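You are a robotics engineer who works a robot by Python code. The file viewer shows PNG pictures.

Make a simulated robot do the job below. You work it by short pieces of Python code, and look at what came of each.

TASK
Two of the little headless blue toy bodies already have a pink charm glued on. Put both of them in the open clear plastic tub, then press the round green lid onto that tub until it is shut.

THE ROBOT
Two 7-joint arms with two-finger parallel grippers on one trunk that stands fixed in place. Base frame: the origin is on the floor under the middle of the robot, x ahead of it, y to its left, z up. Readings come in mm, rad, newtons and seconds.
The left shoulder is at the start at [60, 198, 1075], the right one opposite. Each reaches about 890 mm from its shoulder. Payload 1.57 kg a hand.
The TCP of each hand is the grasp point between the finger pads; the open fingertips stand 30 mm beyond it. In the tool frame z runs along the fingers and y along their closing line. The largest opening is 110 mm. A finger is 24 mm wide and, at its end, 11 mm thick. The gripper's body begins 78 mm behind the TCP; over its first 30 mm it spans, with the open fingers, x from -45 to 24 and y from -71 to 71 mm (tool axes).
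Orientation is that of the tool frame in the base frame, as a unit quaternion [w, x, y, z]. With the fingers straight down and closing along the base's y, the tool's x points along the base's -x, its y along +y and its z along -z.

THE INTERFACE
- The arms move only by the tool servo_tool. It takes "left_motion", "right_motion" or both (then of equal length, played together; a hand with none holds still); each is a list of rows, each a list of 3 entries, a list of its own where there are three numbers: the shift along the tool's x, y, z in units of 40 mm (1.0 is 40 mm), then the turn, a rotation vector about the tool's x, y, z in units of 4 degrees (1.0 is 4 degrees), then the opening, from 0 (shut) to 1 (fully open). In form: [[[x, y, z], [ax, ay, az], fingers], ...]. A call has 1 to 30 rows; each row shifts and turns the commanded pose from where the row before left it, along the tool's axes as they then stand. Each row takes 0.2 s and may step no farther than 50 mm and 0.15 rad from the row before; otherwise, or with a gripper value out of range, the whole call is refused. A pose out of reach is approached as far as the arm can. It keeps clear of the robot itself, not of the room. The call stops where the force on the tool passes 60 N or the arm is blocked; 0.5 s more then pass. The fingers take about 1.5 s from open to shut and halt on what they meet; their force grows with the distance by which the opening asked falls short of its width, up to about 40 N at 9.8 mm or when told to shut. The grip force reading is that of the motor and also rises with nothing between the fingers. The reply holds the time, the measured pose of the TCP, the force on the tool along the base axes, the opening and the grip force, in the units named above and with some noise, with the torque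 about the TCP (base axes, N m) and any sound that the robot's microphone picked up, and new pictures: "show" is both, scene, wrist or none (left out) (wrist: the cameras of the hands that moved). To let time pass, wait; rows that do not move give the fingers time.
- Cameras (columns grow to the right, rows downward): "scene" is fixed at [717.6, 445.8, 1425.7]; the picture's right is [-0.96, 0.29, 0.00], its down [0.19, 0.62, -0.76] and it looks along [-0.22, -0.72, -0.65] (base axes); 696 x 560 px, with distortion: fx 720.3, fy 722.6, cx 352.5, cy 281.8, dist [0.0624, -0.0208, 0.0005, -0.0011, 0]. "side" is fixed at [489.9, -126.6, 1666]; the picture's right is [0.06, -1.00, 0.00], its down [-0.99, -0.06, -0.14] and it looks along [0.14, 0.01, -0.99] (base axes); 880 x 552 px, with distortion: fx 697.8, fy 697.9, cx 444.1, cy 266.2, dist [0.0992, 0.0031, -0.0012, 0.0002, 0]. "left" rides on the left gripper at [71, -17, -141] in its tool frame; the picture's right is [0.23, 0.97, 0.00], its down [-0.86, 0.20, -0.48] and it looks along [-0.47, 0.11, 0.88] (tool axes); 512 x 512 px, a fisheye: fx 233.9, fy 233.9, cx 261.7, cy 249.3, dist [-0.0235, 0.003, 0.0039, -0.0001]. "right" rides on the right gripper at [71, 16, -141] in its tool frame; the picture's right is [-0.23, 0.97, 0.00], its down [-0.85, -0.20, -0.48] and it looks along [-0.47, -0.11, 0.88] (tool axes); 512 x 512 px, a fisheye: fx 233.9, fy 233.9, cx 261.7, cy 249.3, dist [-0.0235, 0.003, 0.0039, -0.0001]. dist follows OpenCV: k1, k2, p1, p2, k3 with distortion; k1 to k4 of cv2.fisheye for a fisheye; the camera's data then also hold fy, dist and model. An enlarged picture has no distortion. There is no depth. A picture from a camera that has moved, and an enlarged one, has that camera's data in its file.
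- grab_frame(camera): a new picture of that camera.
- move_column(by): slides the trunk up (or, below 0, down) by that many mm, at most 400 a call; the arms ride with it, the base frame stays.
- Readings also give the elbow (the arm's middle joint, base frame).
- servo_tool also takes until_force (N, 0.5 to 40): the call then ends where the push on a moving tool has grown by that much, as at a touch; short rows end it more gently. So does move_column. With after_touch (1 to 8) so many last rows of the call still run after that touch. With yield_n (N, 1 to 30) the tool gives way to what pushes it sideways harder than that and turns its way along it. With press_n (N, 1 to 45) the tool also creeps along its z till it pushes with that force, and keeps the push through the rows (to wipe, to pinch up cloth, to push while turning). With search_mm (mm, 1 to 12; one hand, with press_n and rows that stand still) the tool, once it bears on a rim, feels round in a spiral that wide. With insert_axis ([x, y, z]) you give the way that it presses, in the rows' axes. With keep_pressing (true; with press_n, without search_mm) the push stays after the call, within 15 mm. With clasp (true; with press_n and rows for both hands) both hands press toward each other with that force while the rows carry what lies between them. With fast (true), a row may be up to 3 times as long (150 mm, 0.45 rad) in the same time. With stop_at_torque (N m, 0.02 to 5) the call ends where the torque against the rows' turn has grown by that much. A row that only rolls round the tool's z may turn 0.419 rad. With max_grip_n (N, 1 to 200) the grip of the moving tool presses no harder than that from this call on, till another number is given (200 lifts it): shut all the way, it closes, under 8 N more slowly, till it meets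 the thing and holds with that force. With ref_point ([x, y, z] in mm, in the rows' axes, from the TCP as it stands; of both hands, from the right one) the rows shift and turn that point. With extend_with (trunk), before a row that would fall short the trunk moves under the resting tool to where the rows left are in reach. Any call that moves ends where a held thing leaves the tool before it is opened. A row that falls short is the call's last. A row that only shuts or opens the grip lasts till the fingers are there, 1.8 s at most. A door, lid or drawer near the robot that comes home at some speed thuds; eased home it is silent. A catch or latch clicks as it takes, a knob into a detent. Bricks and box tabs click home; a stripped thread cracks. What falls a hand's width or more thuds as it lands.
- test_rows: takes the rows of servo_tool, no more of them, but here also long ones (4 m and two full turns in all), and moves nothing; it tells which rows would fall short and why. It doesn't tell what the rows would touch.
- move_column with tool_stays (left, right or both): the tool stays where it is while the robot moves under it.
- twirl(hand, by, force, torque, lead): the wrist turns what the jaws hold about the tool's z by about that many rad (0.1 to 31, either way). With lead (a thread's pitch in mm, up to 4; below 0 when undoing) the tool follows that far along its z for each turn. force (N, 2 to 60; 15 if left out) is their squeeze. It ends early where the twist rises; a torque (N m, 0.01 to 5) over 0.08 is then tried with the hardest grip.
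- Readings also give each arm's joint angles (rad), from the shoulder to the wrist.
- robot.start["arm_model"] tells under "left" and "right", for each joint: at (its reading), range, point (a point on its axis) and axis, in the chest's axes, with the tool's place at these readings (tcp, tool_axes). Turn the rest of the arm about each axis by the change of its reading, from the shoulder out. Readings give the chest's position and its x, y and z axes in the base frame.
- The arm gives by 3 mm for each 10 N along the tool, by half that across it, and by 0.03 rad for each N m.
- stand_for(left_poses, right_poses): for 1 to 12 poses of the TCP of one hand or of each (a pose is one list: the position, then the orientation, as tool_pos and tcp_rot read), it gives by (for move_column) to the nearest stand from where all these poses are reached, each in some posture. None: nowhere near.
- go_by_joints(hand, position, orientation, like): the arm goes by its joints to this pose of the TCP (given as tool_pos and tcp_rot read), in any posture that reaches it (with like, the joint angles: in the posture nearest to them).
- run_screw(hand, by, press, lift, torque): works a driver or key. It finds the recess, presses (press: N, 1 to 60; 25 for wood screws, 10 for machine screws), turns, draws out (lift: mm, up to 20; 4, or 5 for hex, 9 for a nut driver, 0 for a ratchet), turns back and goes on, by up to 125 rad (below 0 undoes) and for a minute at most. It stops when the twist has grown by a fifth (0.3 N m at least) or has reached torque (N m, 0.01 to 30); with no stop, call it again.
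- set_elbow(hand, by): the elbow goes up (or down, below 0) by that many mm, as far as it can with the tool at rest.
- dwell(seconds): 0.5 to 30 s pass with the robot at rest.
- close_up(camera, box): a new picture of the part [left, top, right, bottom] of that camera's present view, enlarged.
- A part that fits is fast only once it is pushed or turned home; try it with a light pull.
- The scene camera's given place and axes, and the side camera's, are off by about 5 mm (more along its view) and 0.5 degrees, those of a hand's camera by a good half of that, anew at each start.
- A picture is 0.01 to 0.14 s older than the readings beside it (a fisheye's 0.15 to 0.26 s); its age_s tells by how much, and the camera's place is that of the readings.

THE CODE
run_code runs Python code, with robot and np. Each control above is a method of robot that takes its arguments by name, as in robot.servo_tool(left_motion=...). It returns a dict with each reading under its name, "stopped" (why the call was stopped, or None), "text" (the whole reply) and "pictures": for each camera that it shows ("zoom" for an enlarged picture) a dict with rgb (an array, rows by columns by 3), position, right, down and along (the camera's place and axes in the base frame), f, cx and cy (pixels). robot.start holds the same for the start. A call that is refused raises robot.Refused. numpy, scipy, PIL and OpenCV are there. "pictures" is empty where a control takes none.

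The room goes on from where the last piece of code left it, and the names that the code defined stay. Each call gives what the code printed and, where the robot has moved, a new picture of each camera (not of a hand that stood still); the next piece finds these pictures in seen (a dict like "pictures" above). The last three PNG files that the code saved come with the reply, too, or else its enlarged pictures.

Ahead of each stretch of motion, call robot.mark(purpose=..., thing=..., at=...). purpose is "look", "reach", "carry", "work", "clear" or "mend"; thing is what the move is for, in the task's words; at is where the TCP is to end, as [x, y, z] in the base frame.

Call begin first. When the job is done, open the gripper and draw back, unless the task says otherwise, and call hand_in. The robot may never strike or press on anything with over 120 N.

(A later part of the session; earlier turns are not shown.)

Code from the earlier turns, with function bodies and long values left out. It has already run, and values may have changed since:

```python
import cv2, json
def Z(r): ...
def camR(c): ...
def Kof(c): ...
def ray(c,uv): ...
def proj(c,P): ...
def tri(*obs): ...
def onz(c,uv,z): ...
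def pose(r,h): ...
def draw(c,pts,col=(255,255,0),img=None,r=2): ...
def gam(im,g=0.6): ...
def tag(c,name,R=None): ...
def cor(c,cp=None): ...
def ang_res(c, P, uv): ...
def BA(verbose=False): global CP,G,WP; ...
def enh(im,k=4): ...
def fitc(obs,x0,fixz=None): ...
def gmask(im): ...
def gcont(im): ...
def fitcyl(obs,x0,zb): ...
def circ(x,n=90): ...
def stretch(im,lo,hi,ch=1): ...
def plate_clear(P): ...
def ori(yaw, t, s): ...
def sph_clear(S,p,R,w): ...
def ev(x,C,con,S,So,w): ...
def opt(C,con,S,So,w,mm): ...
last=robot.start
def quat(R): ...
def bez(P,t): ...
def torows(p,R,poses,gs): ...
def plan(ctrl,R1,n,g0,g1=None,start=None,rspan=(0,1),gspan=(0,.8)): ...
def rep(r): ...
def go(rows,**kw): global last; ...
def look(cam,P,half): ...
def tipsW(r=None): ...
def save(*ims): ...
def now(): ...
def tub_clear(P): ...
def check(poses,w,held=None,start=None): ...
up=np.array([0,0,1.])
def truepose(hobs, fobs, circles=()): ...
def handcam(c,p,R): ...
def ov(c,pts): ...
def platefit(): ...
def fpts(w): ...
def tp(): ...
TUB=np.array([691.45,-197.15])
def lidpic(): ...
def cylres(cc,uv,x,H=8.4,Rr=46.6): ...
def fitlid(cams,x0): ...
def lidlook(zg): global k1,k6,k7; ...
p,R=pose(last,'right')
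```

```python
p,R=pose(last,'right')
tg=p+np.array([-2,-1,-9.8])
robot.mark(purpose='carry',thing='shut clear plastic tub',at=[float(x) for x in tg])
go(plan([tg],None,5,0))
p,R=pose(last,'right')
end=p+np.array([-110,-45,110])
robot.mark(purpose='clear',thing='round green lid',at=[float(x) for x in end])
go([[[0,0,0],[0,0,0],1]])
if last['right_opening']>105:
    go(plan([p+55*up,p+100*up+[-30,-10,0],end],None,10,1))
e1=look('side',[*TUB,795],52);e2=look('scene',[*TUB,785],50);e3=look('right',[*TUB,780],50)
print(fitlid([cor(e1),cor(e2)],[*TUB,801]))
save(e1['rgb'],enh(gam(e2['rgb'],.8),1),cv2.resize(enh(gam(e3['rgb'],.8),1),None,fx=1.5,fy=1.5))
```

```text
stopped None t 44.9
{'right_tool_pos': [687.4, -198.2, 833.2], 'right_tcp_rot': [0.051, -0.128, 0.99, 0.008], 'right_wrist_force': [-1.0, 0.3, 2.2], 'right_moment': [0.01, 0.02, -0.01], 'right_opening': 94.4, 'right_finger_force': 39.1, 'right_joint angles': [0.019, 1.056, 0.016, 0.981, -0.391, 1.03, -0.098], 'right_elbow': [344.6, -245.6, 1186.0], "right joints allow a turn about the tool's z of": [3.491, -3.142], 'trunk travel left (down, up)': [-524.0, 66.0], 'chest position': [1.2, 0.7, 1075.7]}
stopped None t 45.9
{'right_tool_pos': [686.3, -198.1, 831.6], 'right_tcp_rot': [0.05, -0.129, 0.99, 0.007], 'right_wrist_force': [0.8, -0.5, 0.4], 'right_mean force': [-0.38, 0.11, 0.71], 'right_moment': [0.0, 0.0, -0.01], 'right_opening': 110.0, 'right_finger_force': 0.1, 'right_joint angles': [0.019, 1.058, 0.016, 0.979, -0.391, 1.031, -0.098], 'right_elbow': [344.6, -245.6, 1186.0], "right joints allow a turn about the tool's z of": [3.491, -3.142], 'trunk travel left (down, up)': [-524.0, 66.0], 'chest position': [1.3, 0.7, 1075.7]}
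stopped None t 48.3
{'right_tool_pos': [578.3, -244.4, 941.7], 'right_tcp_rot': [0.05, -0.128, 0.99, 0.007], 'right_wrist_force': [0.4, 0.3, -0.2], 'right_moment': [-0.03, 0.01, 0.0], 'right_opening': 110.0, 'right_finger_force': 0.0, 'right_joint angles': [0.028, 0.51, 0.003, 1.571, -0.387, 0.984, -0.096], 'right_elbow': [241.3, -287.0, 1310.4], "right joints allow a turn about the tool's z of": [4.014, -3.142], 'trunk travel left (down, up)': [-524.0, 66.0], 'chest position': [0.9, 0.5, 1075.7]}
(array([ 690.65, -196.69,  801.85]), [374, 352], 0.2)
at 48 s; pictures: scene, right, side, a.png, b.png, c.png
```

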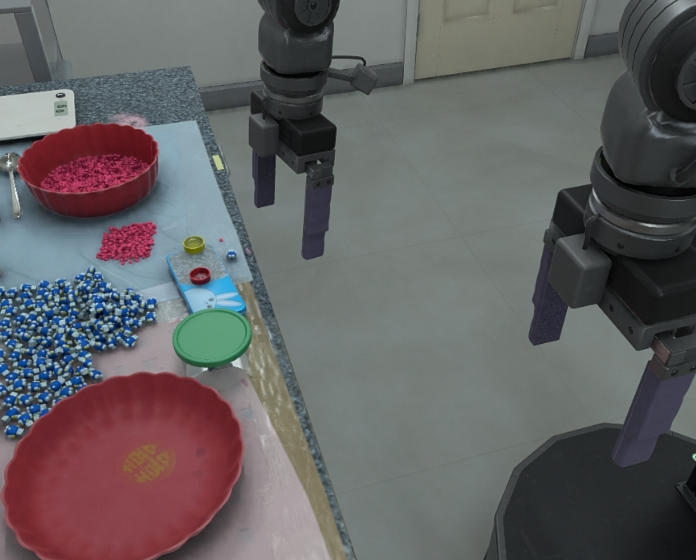

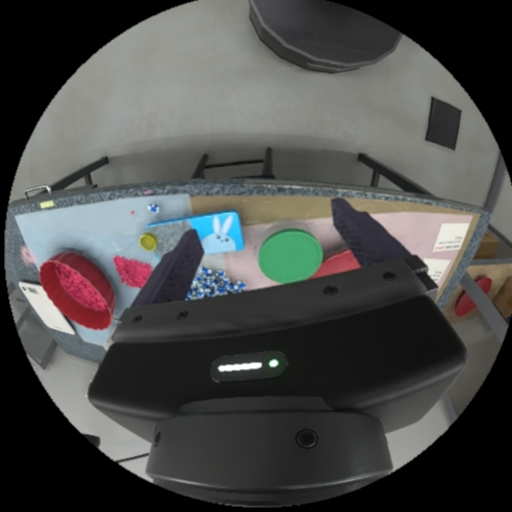

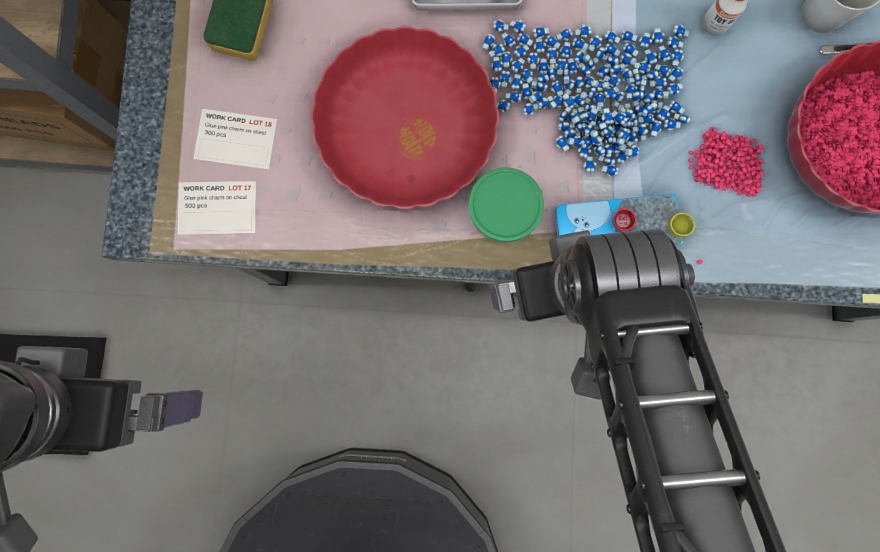

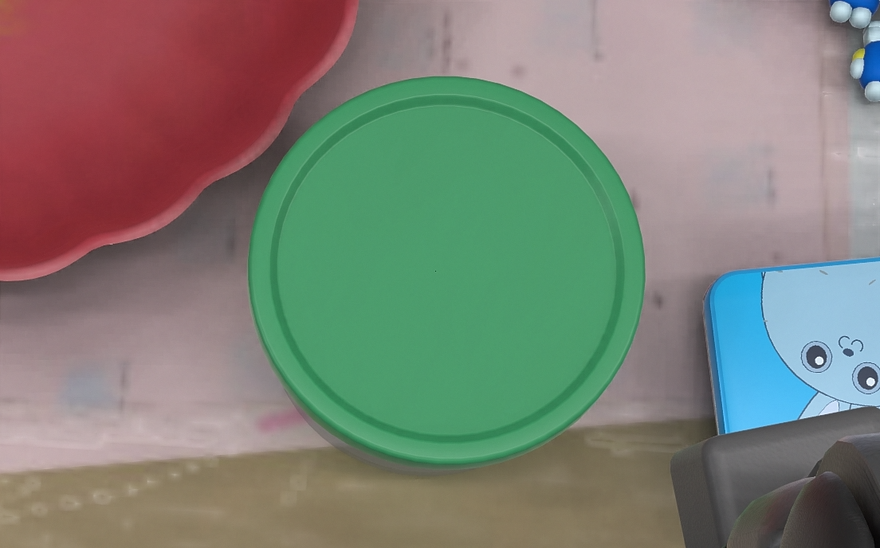

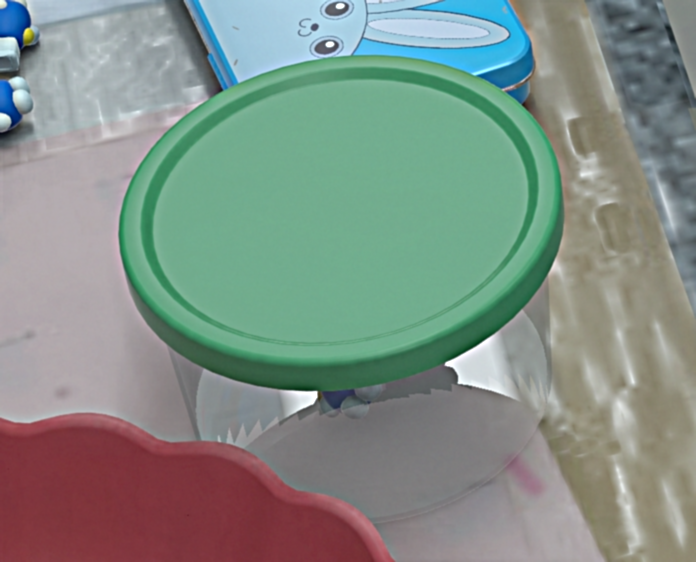

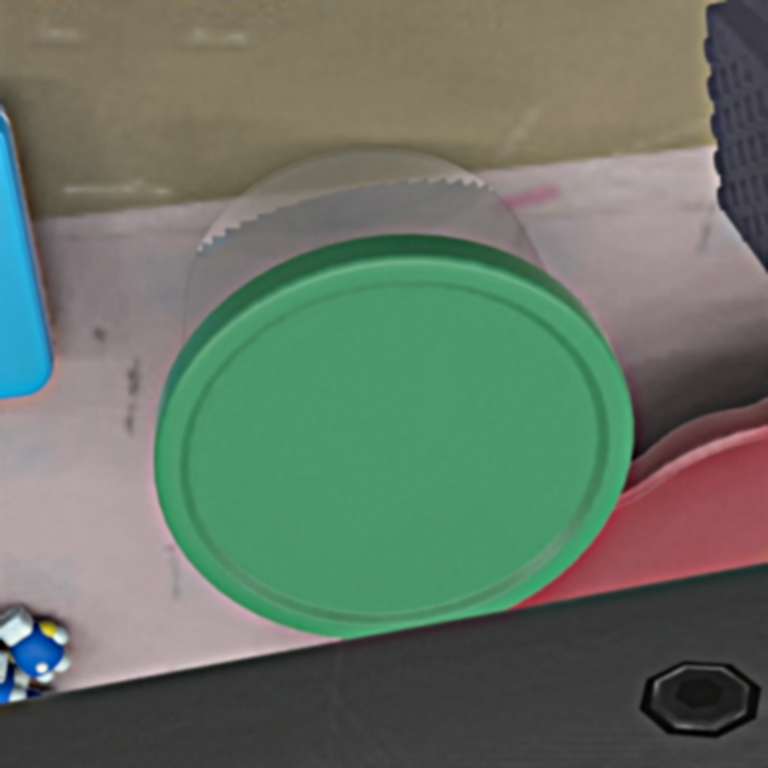

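Request:
hand_in()

```text
Handed in.
```

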